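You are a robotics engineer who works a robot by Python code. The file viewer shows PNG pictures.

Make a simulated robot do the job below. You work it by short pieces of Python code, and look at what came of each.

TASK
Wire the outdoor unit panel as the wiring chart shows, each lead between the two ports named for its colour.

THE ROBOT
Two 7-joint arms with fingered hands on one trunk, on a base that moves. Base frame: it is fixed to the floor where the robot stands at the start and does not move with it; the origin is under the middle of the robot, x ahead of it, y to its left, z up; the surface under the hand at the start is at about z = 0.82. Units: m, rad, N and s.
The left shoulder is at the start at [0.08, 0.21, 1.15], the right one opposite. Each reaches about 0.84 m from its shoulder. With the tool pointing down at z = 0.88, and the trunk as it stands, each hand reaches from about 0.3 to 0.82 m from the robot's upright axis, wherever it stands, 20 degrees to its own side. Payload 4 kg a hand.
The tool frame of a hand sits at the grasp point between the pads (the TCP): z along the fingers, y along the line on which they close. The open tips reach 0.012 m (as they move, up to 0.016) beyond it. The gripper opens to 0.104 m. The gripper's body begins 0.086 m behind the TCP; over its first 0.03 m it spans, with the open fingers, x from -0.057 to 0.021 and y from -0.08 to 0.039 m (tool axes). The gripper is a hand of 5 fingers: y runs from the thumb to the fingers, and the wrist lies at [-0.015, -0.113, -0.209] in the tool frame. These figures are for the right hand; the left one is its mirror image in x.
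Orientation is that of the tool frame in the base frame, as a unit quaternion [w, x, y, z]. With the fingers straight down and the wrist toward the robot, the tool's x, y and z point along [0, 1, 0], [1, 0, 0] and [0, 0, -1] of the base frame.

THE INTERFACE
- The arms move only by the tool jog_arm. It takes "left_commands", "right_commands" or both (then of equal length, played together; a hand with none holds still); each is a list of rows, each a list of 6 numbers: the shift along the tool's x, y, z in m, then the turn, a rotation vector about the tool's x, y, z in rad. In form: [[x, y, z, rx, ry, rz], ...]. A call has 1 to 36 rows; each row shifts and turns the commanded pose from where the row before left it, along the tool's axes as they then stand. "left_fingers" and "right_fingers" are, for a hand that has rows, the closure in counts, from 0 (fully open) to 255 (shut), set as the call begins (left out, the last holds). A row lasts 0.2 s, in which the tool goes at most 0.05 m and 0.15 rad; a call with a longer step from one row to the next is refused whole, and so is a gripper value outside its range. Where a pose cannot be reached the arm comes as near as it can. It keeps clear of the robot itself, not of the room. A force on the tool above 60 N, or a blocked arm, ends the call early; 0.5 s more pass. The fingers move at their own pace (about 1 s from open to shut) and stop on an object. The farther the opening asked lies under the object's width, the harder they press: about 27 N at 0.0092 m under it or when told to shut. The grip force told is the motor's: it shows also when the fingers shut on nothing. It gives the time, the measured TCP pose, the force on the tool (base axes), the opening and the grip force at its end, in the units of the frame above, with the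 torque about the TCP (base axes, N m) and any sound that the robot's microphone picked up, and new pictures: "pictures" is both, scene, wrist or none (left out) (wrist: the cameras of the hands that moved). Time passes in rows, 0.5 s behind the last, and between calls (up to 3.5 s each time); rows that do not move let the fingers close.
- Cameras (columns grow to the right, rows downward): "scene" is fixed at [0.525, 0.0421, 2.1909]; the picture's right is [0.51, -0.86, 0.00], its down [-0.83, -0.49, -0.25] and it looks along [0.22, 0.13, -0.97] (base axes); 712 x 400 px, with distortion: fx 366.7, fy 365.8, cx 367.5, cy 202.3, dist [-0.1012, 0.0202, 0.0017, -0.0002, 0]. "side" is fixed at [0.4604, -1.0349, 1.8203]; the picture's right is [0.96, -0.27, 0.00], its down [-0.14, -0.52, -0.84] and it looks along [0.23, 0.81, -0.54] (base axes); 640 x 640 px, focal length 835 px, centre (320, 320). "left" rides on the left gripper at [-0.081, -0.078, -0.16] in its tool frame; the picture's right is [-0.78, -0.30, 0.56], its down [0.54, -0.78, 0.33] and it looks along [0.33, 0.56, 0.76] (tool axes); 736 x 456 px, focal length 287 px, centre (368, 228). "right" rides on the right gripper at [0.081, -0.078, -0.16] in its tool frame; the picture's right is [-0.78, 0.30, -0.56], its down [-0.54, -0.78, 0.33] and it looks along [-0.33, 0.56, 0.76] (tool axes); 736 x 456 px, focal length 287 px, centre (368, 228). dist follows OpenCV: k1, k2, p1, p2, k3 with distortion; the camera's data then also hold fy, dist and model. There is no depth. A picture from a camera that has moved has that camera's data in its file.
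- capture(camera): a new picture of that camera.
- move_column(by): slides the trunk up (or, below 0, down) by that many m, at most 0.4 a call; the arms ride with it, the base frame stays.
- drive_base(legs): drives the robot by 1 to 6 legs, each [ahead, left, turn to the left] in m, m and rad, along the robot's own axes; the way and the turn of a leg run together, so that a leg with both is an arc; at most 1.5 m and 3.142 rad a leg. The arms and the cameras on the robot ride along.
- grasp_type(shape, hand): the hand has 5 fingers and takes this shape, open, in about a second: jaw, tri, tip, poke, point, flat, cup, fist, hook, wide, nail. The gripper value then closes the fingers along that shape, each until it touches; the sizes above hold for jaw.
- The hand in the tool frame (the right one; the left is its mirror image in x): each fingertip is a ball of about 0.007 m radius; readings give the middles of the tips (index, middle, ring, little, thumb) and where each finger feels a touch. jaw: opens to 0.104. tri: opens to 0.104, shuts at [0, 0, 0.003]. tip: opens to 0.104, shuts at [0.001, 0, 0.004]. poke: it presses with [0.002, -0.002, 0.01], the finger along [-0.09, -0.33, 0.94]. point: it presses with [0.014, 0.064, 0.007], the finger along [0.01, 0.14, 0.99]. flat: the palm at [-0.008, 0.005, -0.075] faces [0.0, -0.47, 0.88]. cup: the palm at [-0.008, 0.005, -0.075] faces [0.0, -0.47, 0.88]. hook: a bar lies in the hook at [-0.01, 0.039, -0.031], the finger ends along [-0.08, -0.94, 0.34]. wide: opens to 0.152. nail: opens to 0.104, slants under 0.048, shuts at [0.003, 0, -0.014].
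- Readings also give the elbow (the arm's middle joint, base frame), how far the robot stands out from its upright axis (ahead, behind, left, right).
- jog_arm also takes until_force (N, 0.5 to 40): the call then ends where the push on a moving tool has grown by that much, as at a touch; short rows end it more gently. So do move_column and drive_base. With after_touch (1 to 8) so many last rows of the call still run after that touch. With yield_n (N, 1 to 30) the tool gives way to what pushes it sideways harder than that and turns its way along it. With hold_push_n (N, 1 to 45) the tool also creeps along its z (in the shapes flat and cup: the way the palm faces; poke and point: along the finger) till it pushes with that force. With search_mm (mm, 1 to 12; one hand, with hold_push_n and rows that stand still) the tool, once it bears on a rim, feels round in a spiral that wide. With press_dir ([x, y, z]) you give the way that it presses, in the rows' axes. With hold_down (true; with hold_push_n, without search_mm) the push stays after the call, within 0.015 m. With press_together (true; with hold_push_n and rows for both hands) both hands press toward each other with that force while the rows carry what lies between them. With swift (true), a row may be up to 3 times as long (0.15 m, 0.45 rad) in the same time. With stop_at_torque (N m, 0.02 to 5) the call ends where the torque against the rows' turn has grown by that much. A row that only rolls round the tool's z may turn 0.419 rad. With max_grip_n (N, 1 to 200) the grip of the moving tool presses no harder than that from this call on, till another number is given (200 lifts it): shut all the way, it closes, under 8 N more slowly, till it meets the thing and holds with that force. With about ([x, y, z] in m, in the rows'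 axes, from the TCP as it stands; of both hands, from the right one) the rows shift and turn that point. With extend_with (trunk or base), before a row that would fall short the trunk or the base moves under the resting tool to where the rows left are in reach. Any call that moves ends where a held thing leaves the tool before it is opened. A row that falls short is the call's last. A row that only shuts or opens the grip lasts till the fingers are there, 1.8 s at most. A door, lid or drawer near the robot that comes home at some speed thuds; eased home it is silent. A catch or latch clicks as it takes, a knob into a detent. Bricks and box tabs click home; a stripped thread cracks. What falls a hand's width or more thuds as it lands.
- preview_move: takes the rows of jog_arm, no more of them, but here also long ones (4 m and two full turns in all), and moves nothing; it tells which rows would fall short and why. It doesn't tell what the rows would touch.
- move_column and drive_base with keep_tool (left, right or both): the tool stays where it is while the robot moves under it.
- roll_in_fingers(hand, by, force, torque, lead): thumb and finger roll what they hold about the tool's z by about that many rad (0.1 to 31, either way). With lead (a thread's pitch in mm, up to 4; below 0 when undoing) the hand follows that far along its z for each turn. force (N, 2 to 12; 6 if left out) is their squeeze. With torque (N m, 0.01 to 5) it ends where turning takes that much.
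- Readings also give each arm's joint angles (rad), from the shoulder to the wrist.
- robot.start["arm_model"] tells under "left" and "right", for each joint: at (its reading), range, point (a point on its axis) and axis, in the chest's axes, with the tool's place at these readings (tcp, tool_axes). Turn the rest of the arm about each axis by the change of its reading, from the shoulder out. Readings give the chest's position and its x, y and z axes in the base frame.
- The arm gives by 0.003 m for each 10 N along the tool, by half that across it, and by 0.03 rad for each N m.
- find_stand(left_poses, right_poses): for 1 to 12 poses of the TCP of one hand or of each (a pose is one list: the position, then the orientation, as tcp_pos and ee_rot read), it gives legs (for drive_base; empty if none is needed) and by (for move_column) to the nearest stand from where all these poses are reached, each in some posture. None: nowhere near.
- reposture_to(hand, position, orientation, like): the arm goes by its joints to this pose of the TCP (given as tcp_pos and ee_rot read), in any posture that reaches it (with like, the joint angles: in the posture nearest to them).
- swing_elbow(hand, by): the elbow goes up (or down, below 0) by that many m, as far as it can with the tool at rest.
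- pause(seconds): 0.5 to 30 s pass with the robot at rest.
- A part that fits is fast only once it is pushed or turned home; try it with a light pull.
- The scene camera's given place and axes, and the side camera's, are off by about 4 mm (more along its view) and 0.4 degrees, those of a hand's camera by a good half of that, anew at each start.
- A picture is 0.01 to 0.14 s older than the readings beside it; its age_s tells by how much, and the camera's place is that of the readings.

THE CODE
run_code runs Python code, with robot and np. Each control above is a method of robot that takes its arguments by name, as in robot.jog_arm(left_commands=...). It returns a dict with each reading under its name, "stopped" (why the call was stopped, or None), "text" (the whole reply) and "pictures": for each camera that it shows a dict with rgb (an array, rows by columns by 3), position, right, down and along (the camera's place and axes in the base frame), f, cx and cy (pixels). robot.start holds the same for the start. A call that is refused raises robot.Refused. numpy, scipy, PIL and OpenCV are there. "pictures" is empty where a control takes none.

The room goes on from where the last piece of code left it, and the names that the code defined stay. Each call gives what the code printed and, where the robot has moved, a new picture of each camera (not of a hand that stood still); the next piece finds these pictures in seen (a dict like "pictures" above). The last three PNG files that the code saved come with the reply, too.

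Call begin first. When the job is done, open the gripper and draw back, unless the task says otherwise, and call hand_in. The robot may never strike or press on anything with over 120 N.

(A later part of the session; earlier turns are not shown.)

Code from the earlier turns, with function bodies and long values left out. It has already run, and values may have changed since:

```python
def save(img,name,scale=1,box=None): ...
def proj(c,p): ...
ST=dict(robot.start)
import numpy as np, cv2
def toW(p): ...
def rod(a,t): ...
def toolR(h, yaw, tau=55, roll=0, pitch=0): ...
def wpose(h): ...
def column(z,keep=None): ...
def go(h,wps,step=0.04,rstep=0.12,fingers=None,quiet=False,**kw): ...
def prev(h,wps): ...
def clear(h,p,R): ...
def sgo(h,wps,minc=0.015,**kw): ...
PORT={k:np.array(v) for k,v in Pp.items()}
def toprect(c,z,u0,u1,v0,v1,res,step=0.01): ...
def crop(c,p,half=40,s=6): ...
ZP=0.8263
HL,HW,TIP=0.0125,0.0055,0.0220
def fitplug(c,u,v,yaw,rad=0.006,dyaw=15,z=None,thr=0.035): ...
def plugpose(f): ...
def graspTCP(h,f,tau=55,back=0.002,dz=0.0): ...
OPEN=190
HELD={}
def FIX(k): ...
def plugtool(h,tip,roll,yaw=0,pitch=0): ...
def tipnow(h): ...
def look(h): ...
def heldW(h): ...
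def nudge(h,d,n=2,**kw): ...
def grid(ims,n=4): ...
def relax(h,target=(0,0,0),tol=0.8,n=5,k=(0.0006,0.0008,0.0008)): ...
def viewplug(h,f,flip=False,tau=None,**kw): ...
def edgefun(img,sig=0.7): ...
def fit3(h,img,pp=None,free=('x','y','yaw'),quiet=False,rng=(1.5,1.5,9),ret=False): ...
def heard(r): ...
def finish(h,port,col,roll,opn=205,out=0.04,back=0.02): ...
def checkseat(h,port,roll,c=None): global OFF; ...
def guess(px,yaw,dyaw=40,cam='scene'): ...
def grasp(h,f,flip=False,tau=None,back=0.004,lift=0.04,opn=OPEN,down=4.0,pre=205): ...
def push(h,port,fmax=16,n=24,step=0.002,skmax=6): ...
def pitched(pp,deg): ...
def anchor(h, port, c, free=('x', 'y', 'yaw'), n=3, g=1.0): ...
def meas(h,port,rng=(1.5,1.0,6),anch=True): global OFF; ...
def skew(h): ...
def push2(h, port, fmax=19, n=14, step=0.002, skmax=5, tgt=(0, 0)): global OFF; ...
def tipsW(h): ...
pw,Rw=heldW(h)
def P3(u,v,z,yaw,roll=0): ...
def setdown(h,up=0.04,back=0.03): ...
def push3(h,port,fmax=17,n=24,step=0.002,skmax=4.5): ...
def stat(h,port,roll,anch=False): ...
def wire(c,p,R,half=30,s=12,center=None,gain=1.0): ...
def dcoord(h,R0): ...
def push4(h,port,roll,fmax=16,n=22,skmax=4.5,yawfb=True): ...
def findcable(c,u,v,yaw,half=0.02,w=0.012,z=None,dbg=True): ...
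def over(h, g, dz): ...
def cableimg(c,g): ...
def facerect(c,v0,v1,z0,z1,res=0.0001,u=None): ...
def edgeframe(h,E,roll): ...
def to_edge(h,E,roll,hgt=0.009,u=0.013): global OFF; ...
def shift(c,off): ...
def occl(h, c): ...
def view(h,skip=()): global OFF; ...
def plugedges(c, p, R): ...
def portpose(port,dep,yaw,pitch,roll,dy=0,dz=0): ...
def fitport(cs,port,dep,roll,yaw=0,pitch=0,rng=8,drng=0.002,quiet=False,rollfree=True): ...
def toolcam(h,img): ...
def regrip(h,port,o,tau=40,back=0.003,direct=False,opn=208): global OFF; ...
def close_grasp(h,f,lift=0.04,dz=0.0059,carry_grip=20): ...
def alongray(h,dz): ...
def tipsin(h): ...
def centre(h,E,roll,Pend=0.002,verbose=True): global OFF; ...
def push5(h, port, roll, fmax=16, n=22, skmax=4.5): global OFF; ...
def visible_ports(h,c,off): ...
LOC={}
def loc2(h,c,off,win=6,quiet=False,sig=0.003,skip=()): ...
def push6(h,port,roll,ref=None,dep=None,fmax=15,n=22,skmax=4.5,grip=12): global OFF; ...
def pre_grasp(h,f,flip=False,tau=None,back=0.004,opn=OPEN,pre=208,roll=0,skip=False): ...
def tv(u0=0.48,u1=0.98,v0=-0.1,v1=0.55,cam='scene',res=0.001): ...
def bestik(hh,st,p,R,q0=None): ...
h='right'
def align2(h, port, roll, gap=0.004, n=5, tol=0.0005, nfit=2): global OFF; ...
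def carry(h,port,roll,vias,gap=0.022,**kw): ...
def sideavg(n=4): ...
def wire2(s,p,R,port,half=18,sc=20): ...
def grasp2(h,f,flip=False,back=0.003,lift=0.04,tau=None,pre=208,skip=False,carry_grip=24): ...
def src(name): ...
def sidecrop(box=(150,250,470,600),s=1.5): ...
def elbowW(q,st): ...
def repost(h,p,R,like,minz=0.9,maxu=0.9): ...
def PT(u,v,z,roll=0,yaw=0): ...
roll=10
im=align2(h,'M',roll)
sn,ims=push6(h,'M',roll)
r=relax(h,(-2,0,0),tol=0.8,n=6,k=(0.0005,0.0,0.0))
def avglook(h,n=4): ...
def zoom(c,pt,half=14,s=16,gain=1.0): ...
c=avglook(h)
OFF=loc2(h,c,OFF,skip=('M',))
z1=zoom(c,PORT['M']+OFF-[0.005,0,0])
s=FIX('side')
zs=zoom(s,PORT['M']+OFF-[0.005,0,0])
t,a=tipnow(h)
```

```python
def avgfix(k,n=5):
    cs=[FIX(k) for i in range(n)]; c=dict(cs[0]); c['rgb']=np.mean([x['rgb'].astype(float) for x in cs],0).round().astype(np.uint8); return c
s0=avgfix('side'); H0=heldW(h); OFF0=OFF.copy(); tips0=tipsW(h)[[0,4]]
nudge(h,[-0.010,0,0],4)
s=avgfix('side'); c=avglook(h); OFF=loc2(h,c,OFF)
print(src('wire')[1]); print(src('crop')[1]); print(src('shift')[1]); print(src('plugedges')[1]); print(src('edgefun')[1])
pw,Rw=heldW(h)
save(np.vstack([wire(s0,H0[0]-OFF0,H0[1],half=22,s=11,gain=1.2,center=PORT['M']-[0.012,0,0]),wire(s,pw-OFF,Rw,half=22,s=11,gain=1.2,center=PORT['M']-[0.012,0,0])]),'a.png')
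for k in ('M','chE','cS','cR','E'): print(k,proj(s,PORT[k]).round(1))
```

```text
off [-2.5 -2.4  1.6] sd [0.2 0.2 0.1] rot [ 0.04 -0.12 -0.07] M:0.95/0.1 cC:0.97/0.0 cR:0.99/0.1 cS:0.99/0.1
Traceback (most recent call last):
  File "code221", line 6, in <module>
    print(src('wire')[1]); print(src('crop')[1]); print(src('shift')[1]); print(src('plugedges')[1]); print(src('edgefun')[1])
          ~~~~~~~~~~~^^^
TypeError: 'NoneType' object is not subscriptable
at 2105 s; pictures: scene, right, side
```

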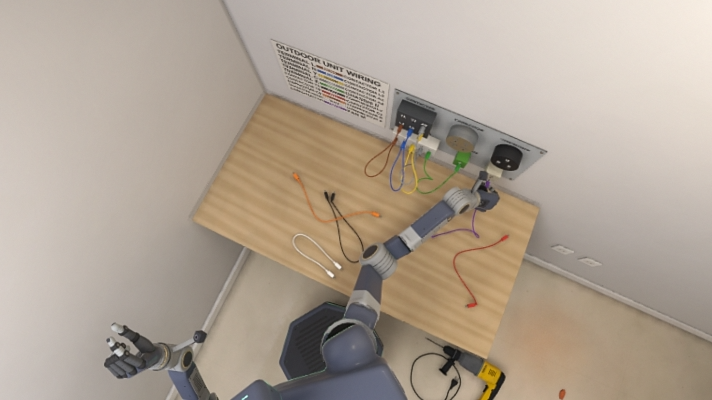

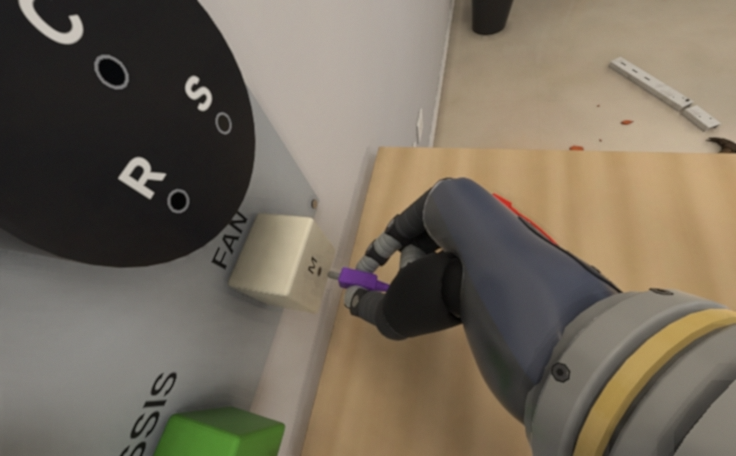

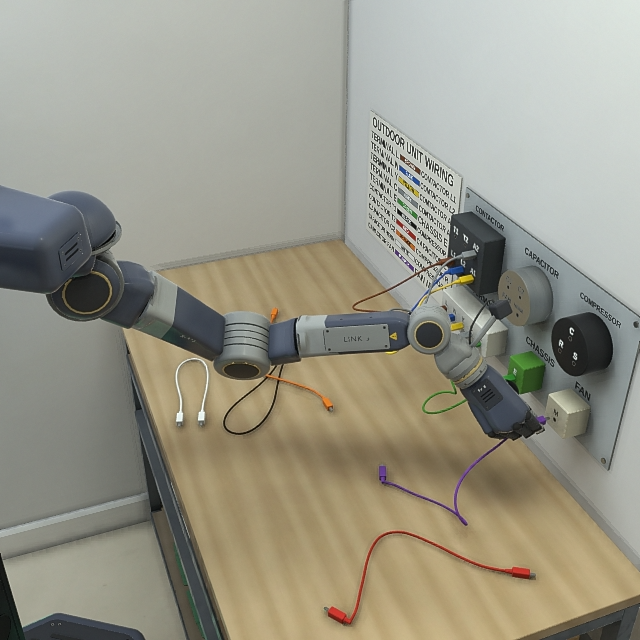

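```python
for n_ in ('crop','shift','plugedges','edgefun','loc2','portpose'):
    r_=src(n_); print(r_[1] if r_ else n_+' none')
pw,Rw=heldW(h)
save(np.vstack([wire(s0,H0[0]-OFF0,H0[1],half=22,s=11,gain=1.2,center=PORT['M']-[0.012,0,0]),wire(s,pw-OFF,Rw,half=22,s=11,gain=1.2,center=PORT['M']-[0.012,0,0])]),'a.png')
for k in ('M','chE','cS','cR','E'): print(k,proj(s,PORT[k]).round(1))
```

```text
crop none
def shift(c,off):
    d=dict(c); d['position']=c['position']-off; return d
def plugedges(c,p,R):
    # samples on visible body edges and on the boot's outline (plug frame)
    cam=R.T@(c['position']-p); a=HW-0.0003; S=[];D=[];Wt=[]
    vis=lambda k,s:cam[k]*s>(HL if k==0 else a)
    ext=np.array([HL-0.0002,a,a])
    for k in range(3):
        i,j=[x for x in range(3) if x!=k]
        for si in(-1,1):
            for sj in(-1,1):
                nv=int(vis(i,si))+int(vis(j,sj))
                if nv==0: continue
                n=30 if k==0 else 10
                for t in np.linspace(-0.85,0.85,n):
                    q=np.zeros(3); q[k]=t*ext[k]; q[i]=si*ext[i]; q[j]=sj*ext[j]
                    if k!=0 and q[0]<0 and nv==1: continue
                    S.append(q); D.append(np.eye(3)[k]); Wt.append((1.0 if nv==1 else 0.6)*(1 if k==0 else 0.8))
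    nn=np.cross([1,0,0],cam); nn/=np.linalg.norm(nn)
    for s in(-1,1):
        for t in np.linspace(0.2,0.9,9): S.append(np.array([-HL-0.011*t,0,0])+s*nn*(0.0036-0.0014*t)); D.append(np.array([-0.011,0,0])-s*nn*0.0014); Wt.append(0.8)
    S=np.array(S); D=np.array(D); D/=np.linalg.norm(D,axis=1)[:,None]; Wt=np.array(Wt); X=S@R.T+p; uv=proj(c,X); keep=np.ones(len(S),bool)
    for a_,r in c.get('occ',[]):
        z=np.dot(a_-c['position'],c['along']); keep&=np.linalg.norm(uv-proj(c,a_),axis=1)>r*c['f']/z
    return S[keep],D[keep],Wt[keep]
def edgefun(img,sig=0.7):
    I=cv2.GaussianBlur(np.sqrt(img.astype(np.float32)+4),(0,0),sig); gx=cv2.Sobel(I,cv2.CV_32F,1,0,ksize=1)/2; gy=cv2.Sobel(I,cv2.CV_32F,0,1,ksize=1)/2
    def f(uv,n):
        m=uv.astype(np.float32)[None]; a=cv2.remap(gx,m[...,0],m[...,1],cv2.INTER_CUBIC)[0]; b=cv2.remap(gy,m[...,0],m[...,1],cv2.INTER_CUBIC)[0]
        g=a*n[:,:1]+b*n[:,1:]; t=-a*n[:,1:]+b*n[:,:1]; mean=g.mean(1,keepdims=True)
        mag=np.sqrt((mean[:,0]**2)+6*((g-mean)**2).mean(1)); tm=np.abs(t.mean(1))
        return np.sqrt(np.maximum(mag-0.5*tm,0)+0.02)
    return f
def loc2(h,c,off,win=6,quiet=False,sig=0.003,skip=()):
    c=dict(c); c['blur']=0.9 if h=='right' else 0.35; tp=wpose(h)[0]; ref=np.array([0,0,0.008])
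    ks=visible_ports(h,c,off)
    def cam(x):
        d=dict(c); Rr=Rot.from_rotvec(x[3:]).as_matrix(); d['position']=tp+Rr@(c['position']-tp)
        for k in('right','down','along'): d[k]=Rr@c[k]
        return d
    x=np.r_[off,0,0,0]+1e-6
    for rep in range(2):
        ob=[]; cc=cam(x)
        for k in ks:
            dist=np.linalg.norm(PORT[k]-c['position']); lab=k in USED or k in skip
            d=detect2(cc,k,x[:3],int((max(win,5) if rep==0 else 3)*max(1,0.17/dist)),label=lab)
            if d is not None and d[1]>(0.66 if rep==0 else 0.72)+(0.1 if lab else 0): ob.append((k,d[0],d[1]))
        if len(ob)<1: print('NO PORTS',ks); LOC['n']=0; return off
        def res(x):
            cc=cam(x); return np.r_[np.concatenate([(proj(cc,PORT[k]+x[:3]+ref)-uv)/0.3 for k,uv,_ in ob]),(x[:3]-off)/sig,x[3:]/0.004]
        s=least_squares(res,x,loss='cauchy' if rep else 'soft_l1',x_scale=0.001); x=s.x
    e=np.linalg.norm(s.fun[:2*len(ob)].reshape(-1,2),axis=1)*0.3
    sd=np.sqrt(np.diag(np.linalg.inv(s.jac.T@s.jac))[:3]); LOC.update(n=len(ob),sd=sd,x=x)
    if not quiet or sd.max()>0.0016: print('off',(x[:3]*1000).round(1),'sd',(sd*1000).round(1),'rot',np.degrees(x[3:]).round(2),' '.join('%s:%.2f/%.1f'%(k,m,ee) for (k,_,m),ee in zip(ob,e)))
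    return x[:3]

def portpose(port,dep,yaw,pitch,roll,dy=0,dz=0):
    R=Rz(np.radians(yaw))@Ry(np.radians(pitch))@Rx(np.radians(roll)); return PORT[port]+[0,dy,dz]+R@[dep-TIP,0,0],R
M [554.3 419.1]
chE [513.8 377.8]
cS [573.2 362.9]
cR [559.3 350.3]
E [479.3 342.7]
at 2105 s; pictures: a.png
```

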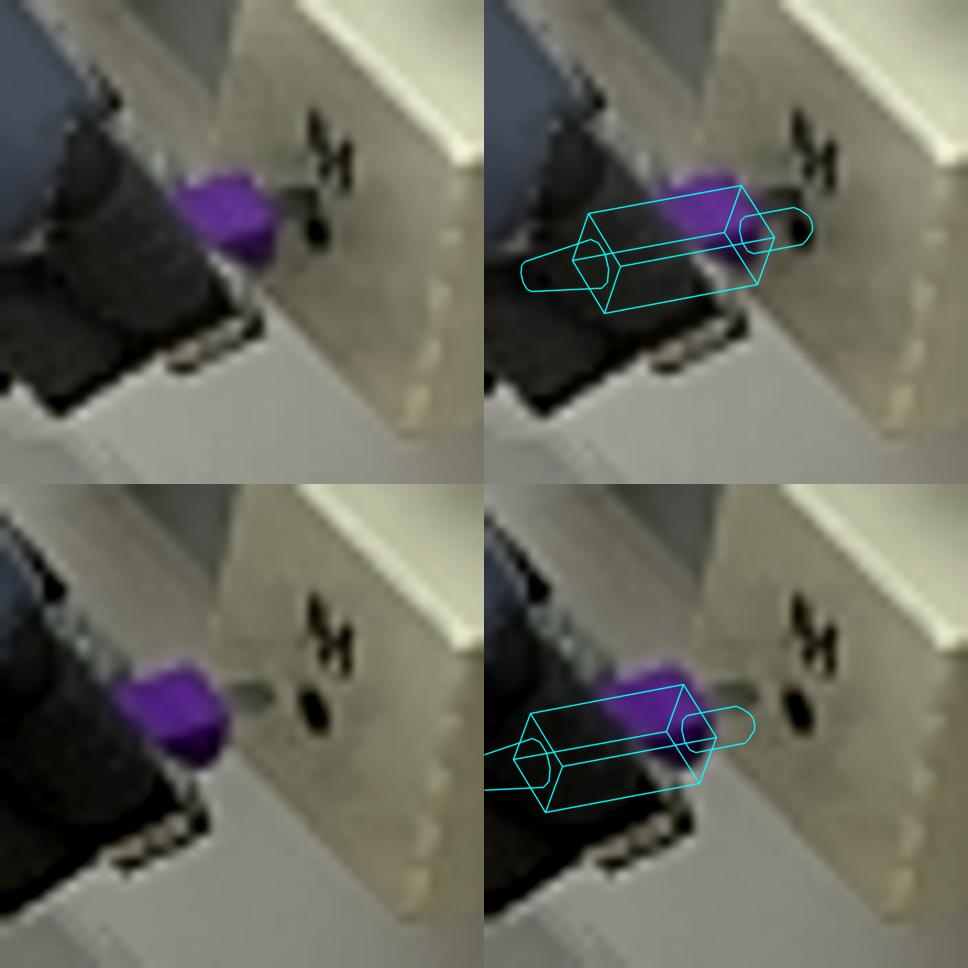

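```python
code='''
def avglook(h,n=3):
    cs=[look(h) for i in range(n)]; c=dict(cs[0]); c['rgb']=np.mean([x['rgb'].astype(float) for x in cs],0).round().astype(np.uint8); return c
def avgfix(k,n=4):
    cs=[FIX(k) for i in range(n)]; c=dict(cs[0]); c['rgb']=np.mean([x['rgb'].astype(float) for x in cs],0).round().astype(np.uint8); return c
def zoom(c,pt,half=14,s=16):
    im=crop(c,pt,half,s)[0].astype(float); lo,hi=np.percentile(im,0.5),np.percentile(im,99.5)
    return np.clip((im-lo)/(hi-lo)*255,0,255).astype(np.uint8)
def pitched(H,deg,dz=0.0):
    # the held plug turned nose-up by deg about the pinch axis
    p0,R0=H; piv=np.mean(np.array(ST[h+'_fingertips'])[[0,4]],0); Rp=rod(R0[:,1],-np.radians(deg))
    return piv+Rp@(p0+R0[:,2]*dz-piv),Rp@R0
def tauheld(h): 
    a=HELD[h][1][:,0]; return np.degrees(np.arctan2(a[0]*(1 if h=='right' else -1),a[2]))
'''
open('lib41.py','w').write(code); exec(code)
print(src('silsamples')[1]); print(TIP,HL,HW,tauheld(h))
Hs={}
ims=[]
for d in (0,4,8,12,16):
    Hd=fit3(h,c['rgb'],pitched(HELD[h],d)); Hd=fit3(h,c['rgb'],Hd); Hs[d]=Hd
    p,R=wpose(h); pw,Rw=p+R@Hd[0],R@Hd[1]
    a=wire(s,pw-OFF,Rw,half=14,s=11,gain=1.3,center=PORT['M']-[0.018,0,0]); b=wire(c,pw,Rw,half=31,s=5,gain=1.2)
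    ims.append(np.vstack([a[:,308:],b[:,311:619]]))
save(np.hstack(ims),'a.png')
```

```text
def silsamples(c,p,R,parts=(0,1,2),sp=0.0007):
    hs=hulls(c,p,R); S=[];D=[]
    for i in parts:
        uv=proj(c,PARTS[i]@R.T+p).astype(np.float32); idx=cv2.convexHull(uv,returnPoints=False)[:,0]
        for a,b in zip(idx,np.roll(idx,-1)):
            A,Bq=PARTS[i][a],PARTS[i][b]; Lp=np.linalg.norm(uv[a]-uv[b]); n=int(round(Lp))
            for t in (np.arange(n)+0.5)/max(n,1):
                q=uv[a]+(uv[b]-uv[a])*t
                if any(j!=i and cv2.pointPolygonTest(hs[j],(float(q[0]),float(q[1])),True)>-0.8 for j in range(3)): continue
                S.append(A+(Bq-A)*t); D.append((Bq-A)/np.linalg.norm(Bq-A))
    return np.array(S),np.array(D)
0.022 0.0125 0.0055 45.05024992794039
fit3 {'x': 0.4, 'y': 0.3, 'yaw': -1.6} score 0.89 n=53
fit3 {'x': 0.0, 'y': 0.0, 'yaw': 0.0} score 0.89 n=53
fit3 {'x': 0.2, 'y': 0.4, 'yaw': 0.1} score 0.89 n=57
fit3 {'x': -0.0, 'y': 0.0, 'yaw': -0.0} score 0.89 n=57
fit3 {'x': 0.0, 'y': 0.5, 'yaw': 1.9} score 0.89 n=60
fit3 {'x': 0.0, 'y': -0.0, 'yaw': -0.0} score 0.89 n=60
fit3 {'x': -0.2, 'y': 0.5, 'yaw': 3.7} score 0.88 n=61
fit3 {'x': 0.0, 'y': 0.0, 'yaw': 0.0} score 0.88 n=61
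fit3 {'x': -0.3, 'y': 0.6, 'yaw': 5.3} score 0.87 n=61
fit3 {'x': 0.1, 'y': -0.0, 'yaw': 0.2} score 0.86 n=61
at 2105 s; pictures: a.png
```

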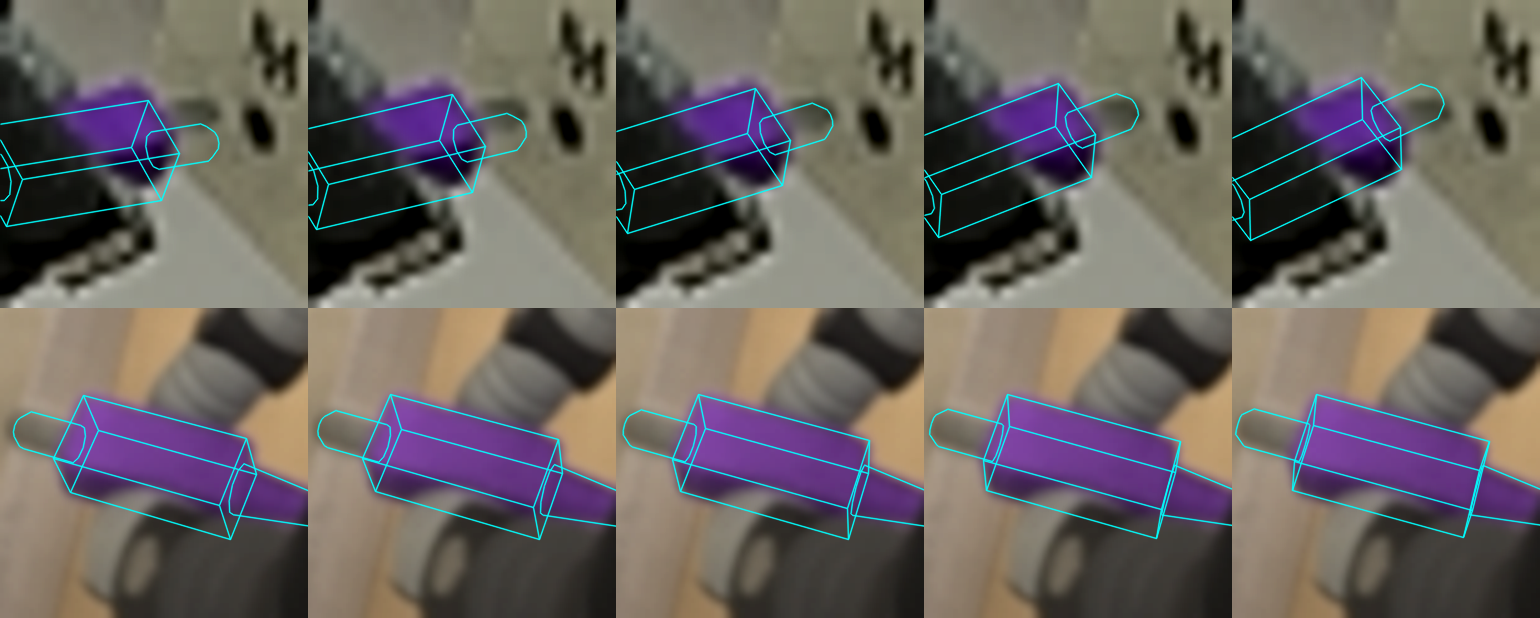

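```python
code='''
def sidescore(s,ef,pw,Rw,xmin=0.003):
    S,D,Wt=plugedges(s,pw,Rw); k=S[:,0]>xmin; S,D,Wt=S[k],D[k],Wt[k]
    cam=Rw.T@(s['position']-pw); nn=np.cross([1,0,0],cam); nn/=np.linalg.norm(nn)
    Sp=np.array([np.array([x,0,0])+sg*nn*0.0019 for sg in(-1,1) for x in np.linspace(0.0155,0.0205,10)])
    S=np.vstack([S,Sp]); D=np.vstack([D,np.tile([1.,0,0],(20,1))]); Wt=np.r_[Wt,np.ones(20)*0.8]
    X=S@Rw.T+pw; a=proj(s,X); d=proj(s,X+0.001*D@Rw.T)-a; d/=np.linalg.norm(d,axis=1)[:,None]
    return float((ef(a,np.stack([-d[:,1],d[:,0]],1))*Wt).sum()/Wt.sum())
def pitchcheck(h,ds=(-8,-4,0,4,8,12,16),apply=True,off=None,xmin=0.004):
    global OFF
    c=avglook(h,2); OFF=loc2(h,c,OFF,quiet=True); s=avgfix('side'); ef=edgefun(s['rgb'],0.5); p,R=wpose(h); sc=[]; Hs=[]
    for d in ds:
        Hd=fit3(h,c['rgb'],pitched(HELD[h],d),quiet=True); Hs.append(Hd); sc.append(sidescore(s,ef,p+R@Hd[0]-OFF,R@Hd[1],xmin))
    i=int(np.argmax(sc)); d=ds[i]
    if 0<i<len(ds)-1: d=ds[i]+0.5*(ds[i+1]-ds[i])*(sc[i-1]-sc[i+1])/(sc[i-1]-2*sc[i]+sc[i+1])
    Hd=fit3(h,c['rgb'],pitched(HELD[h],d),quiet=True); H0=HELD[h]
    if apply: HELD[h]=Hd
    print('pitch scores',dict(zip(ds,np.round(sc,2).tolist())),'best %.1f'%d,'tau %.1f'%tauheld(h),tipsin(h))
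    cen=p+R@Hd[0]-OFF+[0.008,0,0]
    a=wire(s,p+R@H0[0]-OFF,R@H0[1],half=16,s=11,gain=1.3,center=cen); b=wire(s,p+R@Hd[0]-OFF,R@Hd[1],half=16,s=11,gain=1.3,center=cen)
    return np.hstack([a,b[:,b.shape[1]//2:]])
'''
open('lib42.py','w').write(code); exec(code)
im=pitchcheck(h); save(im,'a.png')
w=[plugtool(h,PORT['M']+OFF-[0.012,0,0],roll),plugtool(h,PORT['M']+OFF+[0.018,0,0],roll)]
print(prev(h,w)['text'][:40]); p,R=plugtool(h,PORT['M']+OFF+[0.010,0,0],roll); print(p.round(3),'cam',(p+R@[0.081,-0.078,-0.16]).round(3),clear(h,p,R))
```

```text
pitch scores {-8: 0.52, -4: 0.65, 0: 0.74, 4: 0.85, 8: 1.02, 12: 1.12, 16: 1.01} best 11.9 tau 56.9 [[-2.4, -10.3, 0.1], [-1.8, 12.8, 1.3]]
every row is in reach
right fingertips a
[ 1.069 -0.237  0.962] cam [ 1.055 -0.192  1.152] {'table': 0.127, 'wall': 0.012, 'side': 0.806}
at 2106 s; pictures: scene, side, a.png
```

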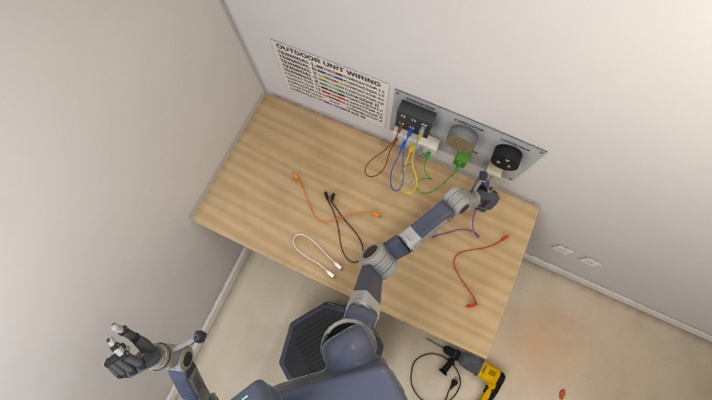

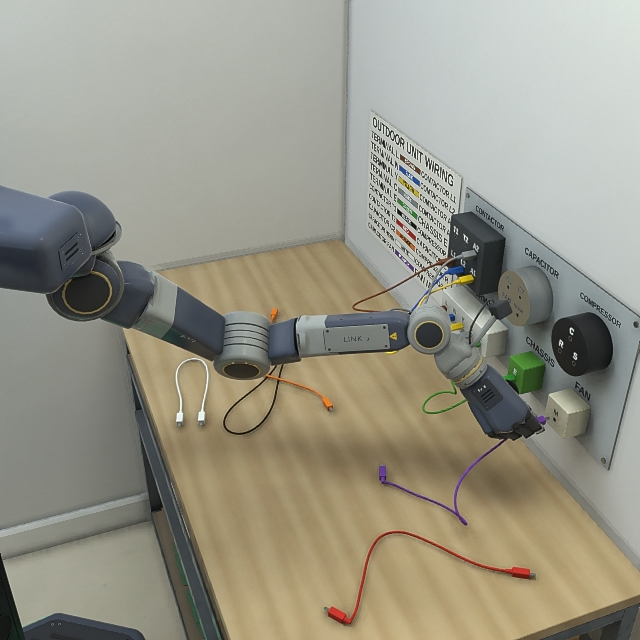

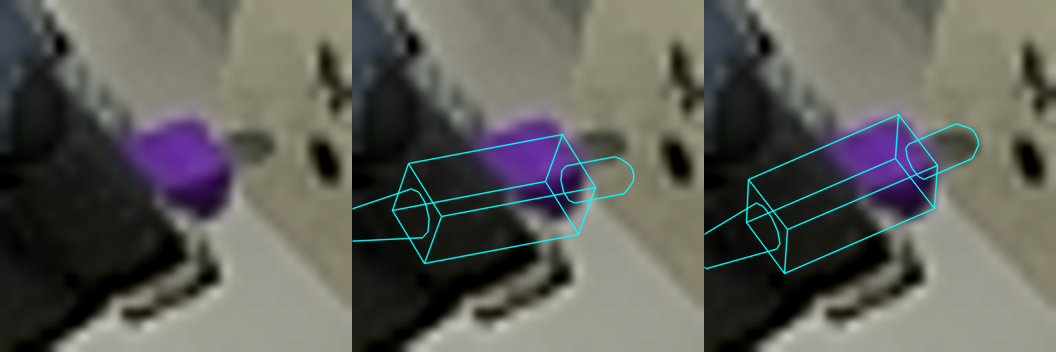

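```python
HELD[h]=pitched(HELD[h],-1.2)
go(h,[plugtool(h,PORT['M']+OFF-[0.012,0,0],roll)],step=0.005,rstep=0.03,quiet=True,until_force=4)
im=align2(h,'M',roll)
im2=pitchcheck(h,apply=False); save(im,'a.png'); save(im2,'b.png'); print(LOC['n'],LOC['sd'])
```

```text
off [-2.4 -1.   1.2] sd [0.2 0.2 0.2] rot [ 0.09 -0.07 -0.08] M:0.91/0.0 cR:0.98/0.0 cS:0.99/0.1
 fits differ by 0.1 deg, moved 1.1 deg [[-2.3, -10.3, 0.1], [-0.8, 12.6, 1.8]]
 align [-3.3 -0.2  0.5] ang 0.4
 align [-4.2  0.1  0.2] ang 0.4
pitch scores {-8: 0.57, -4: 0.62, 0: 0.8, 4: 0.76, 8: 0.66, 12: 0.64, 16: 0.59} best 1.4 tau 55.7 [[-2.3, -10.3, 0.1], [-1.4, 13.0, 1.0]]
3 [0.0002 0.0002 0.0002]
at 2113 s; pictures: scene, right, side, a.png, b.png
```

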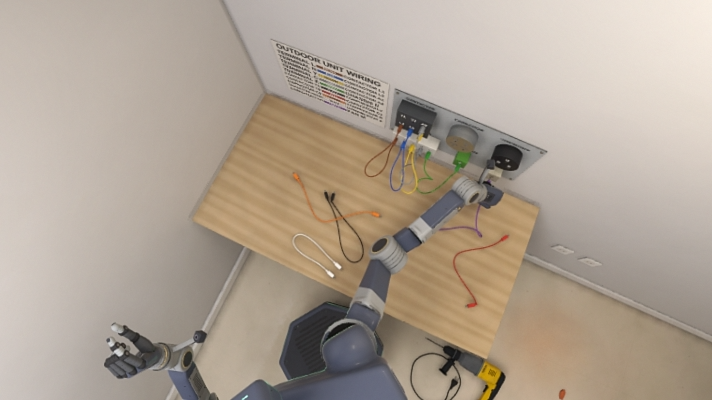

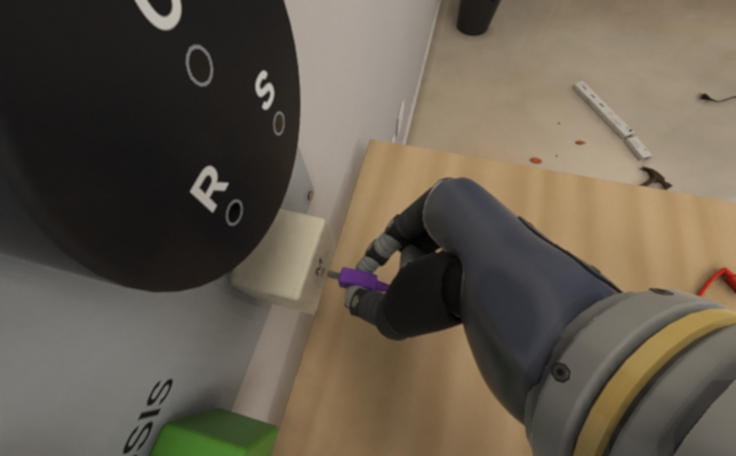

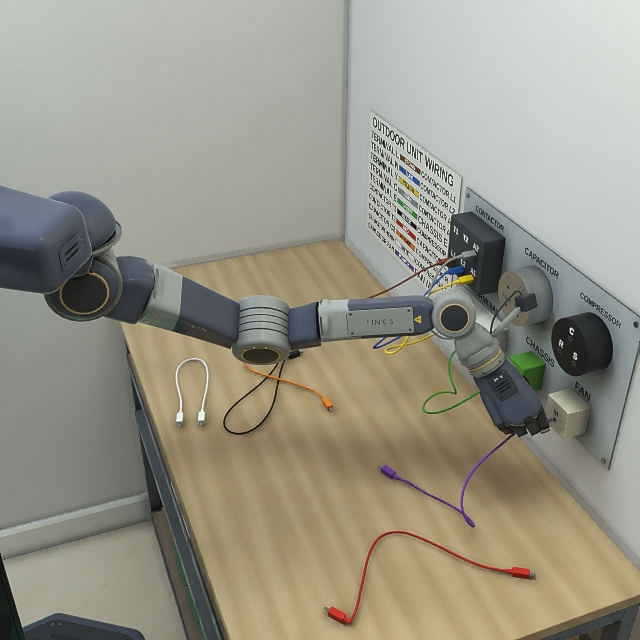

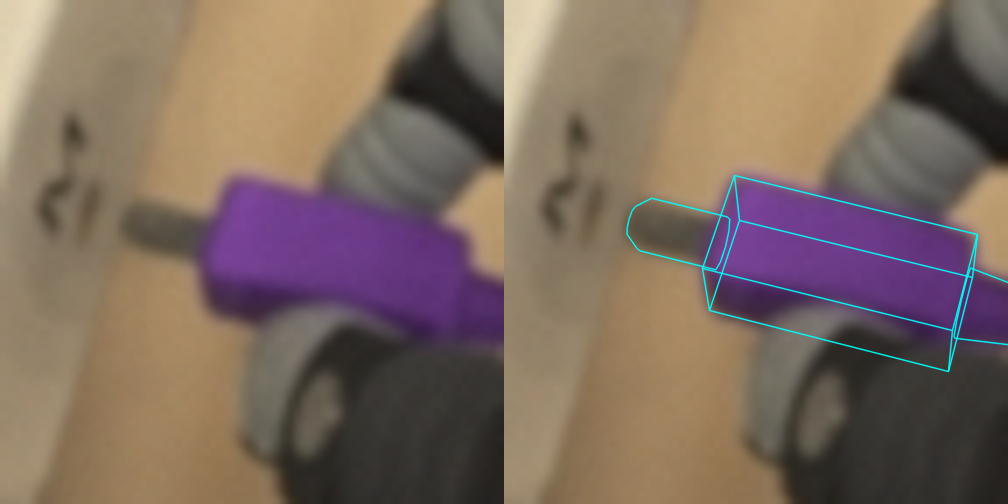

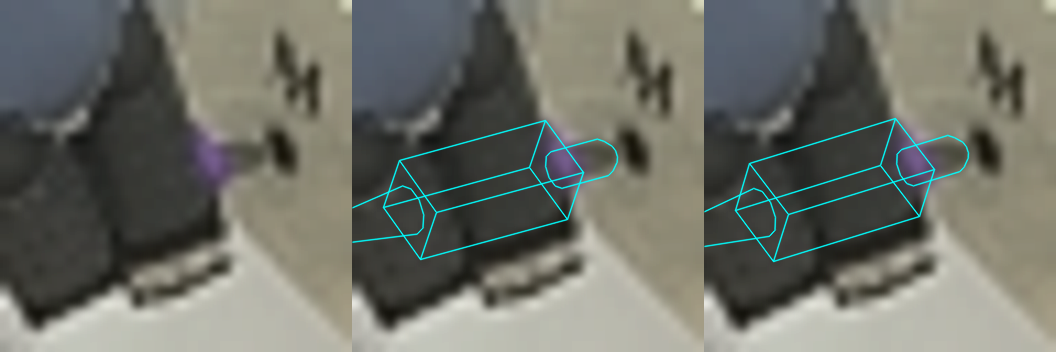

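```python
sn,ims=push6(h,'M',roll); print(sn); save(grid(ims[-8:]),'a.png')
```

```text
dep -4.2 tip [0.1 0.2] e [0.2 0. ] F [-0.   0.3  0.1] g5 sk0.0 
 dep -2.8 tip [-1.  -0.2] e [-0.9 -0.3] F [-0.2  0.2 -0.1] g5 sk0.0 
 dep -0.8 tip [-0.3 -0.3] e [-0.2 -0.5] F [-0. -0.  0.] g6 sk0.0 
 dep 0.6 n img 0.0 pinch 0.3 e [0.5 0.8] F [-1.2  0.1 -0.8] g5 sk0.0 
 dep 0.8 n img 0.3 pinch 0.4 e [ 0.3 -0.3] F [-1.7  0.2 -0.1] g6 sk0.0 
 dep 1.9 n img -0.6 pinch -0.1 e [-0.3  0.2] F [-2.6 -0.3 -0.3] g12 sk1.0 
 dep 2.4 n img -0.6 pinch -0.5 e [-0.7 -0.2] F [-4.4 -0.7  0.1] g12 sk2.0 
 dep 3.4 n img -0.1 pinch 0.1 e [-0.1 -0.1] F [-6.  -0.7 -0.5] g12 sk2.0 
 dep 4.4 n img -0.1 pinch 0.4 e [0.3 0.6] F [-8.1 -1.1 -0.1] g12 sk0.6 
 dep 4.6 n img -0.2 pinch 0.3 e [0.2 0.4] F [-9.2 -0.5 -0.2] g12 sk0.6 
 dep 5.4 n img -0.4 pinch 0.2 e [-0.4 -0.6] F [-11.7   0.    0. ] g12 sk0.6 
 dep 8.5 n img -0.2 pinch 0.1 e [-0.4 -0.7] F [-10.   -0.1  -1. ] g13 sk0.6 ['heard: snap']
True
at 2128 s; pictures: scene, right, side, a.png
```

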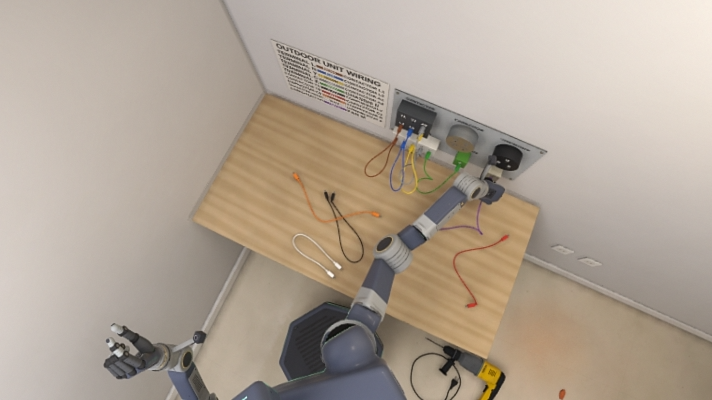

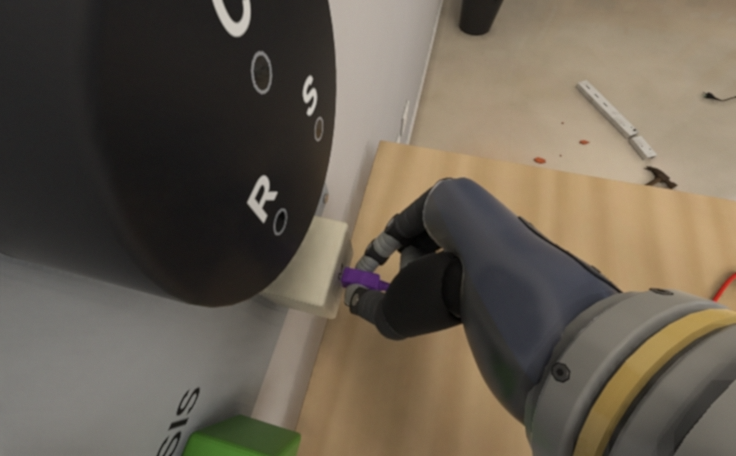

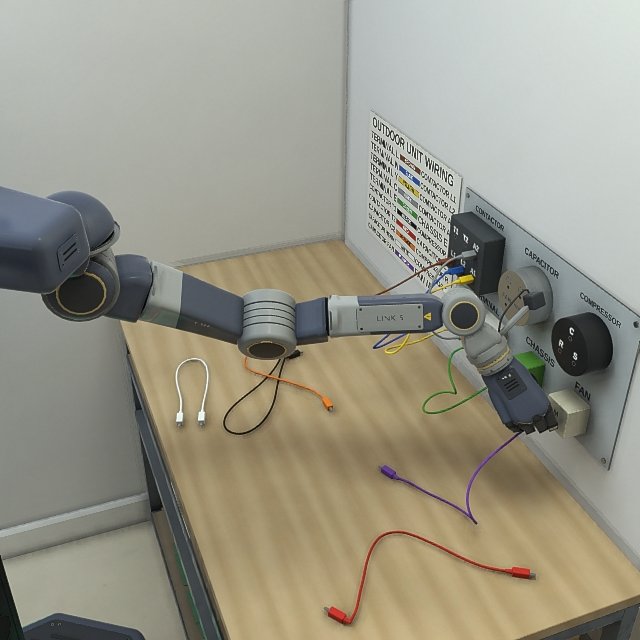

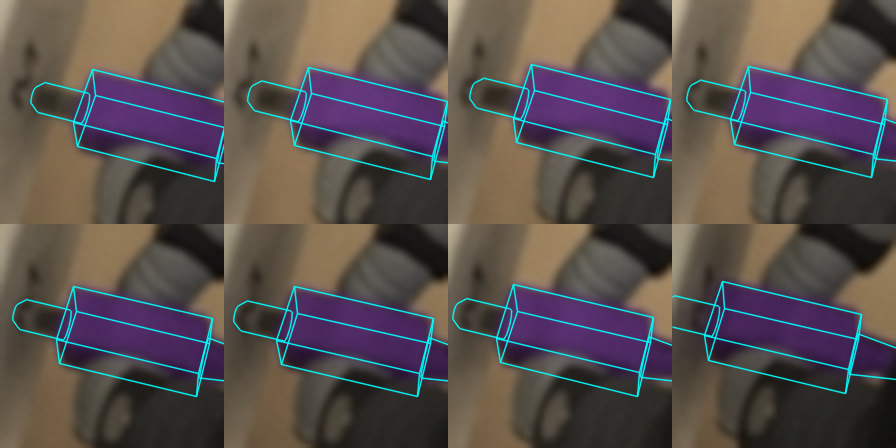

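```python
im=finish(h,'M','purple',roll,opn=210,out=0.03,back=0.025); save(im,'a.png')
p,R=wpose(h)
sgo(h,[(p+[-0.06,0,0.04],None),(np.array([0.90,-0.18,1.03]),toolR(h,30,50))],step=0.015,rstep=0.08,quiet=True,fingers=OPEN)
column(1.29)
sgo(h,[(np.array([0.84,-0.12,0.98]),toolR(h,80,55))],step=0.02,rstep=0.1,quiet=True)
print('elbow',toW(ST[h+'_elbow']).round(2),ST[h+'_joint angles'])
c=look(h); save(toprect(c,ZP,0.76,1.0,-0.25,0.0,0.0004,0.02),'b.png')
```

```text
seat F [-10.4   0.6  -1. ] []
 pull F [4.  0.4 0.6] moved -2.4
elbow [ 0.54 -0.02  1.02] [1.052, 0.501, 0.726, 1.578, 0.49, -1.66, -0.295]
at 2148 s; pictures: scene, right, left, side, a.png, b.png
```

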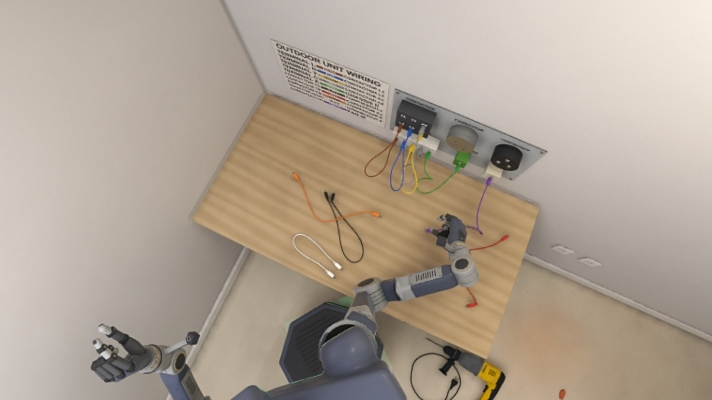

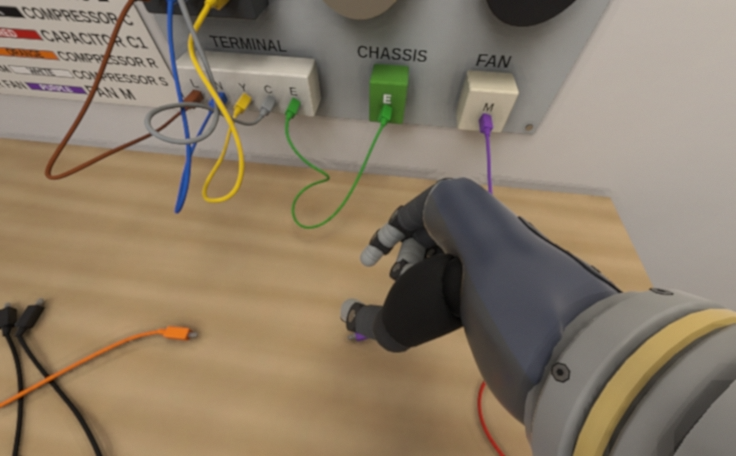

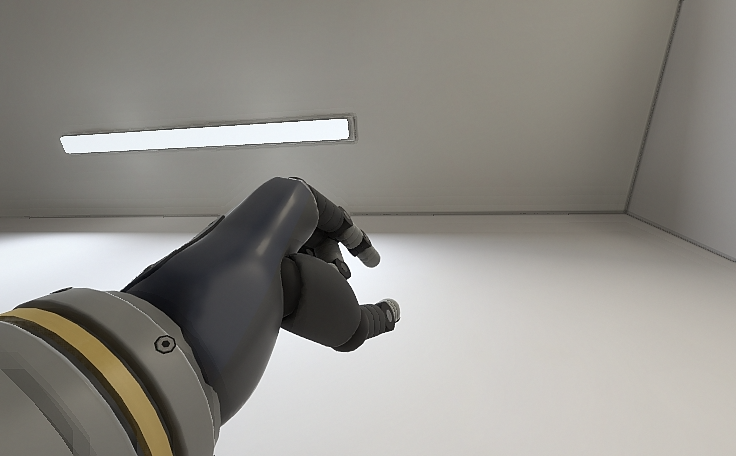

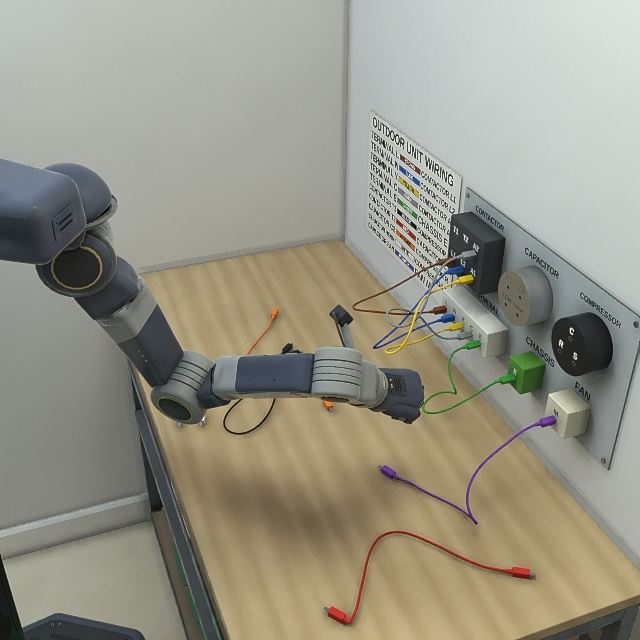

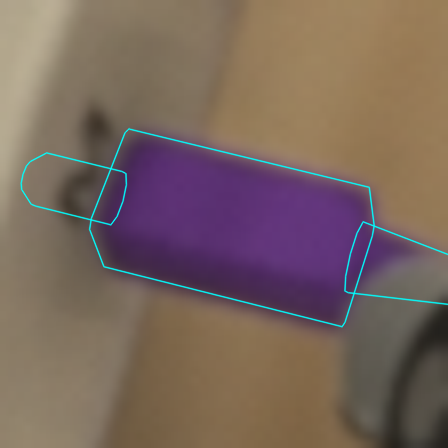

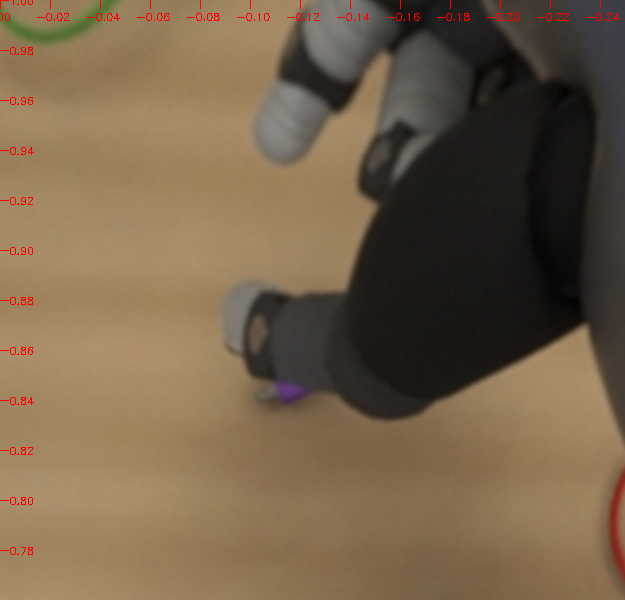

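```python
s=avgfix('side',2); f0=fitplug(s,0.848,-0.122,110,rad=0.008,dyaw=25); print(np.round(f0,3))
f,c=viewplug(h,f0); print('elbow',toW(ST[h+'_elbow']).round(2),ST[h+'_joint angles'])
save(wire(c,*plugpose(f),half=40,s=5),'a.png')
p,R=graspTCP(h,f,45); print(prev(h,[(p,R)])['text'][:200])
```

```text
[  0.85   -0.124 112.108]
plug (0.8499, -0.1223, 111.9964)
elbow [ 0.61 -0.16  1.12] [1.606, 1.042, 0.552, 0.148, 0.401, -1.552, -1.03]
every row is in reach
right fingertips at the last pose, as now bent (base frame): [[0.876, -0.028, 0.829], [0.874, -0.077, 0.859], [0.88, -0.093, 0.853], [0.885, -0.106, 0.849], [0.84, -0.048, 0.83]]
at 2150 s; pictures: scene, right, side, a.png
```

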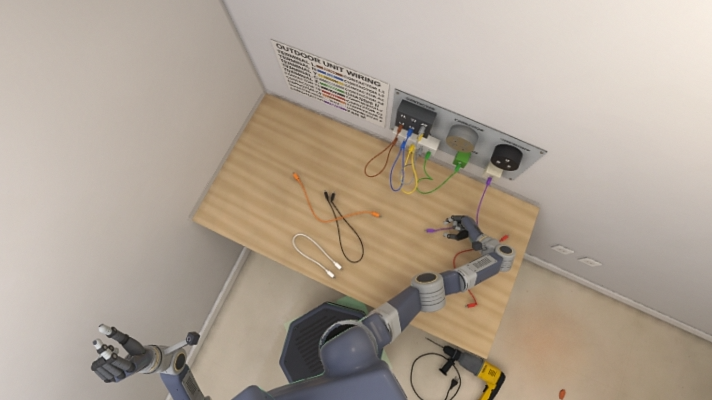

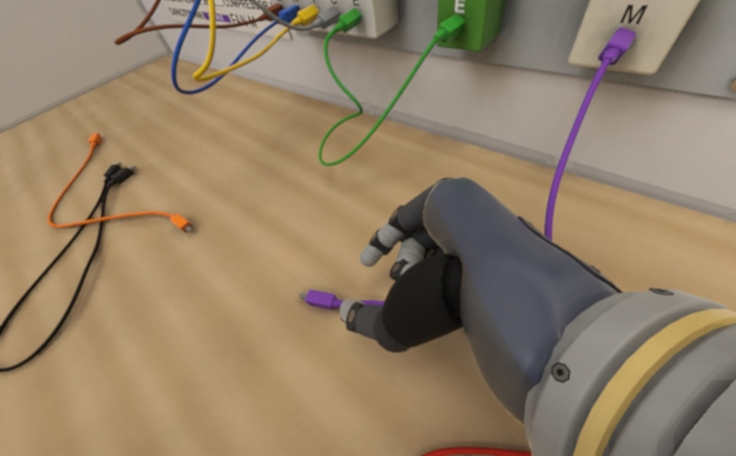

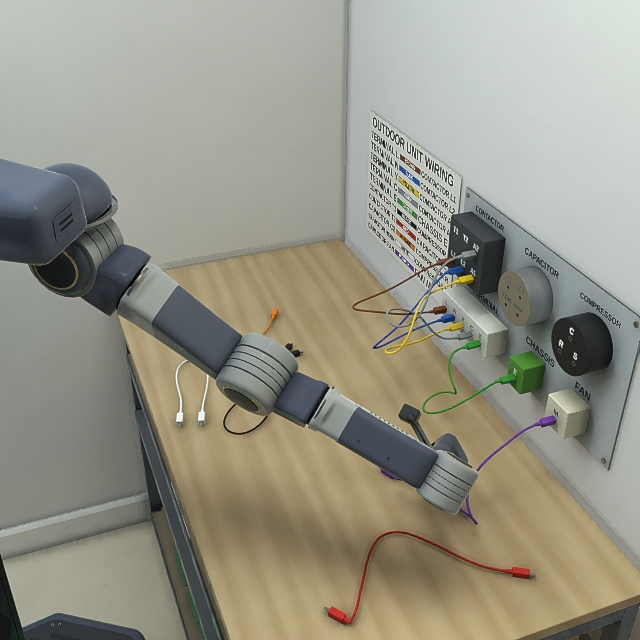

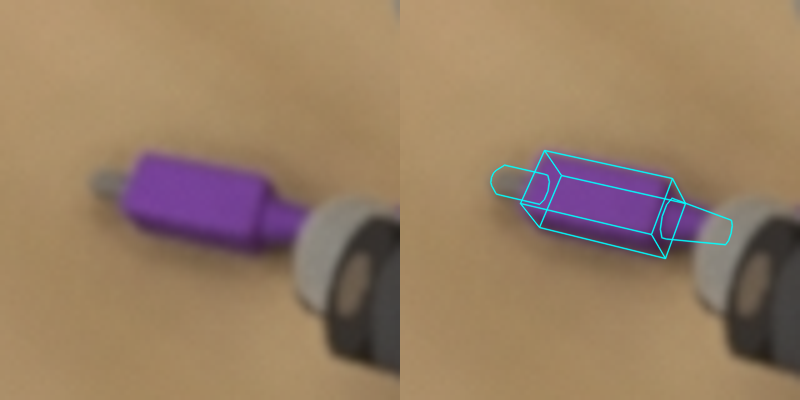

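```python
column(1.23,keep=h); print('elbow',toW(ST[h+'_elbow']).round(2),ST[h+'_joint angles'])
f,c=viewplug(h,f)
im=grasp2(h,f,back=0.004); save(im,'a.png'); print('elbow',toW(ST[h+'_elbow']).round(2),ST[h+'_joint angles'])
```

```text
elbow [ 0.62 -0.13  1.05] [1.503, 0.981, 0.581, 0.503, 0.424, -1.768, -0.883]
plug (0.8496, -0.1235, 111.7188)
touch 1.8/1.6N {4: [-1.0, 1.0, -10.0]} tips z [8.6 9.1]
inhand fit {'x': -0.6, 'y': -1.3, 'yaw': 4.1}
fit3 {'x': 0.3, 'y': 0.3, 'yaw': 0.6} score 0.95 n=52
fit3 {'x': 0.3, 'y': 0.3, 'yaw': 1.9} score 1.04 n=54
e -0.9 F [-0.4 -0.1  1. ] g 11 tips in plug frame mm [[-5.2, -9.8, 4.2], [-3.6, 10.8, 4.2]]
elbow [ 0.6  -0.09  1.02] [1.386, 0.84, 0.613, 0.724, 0.476, -1.819, -0.841]
at 2164 s; pictures: scene, right, left, side, a.png
```

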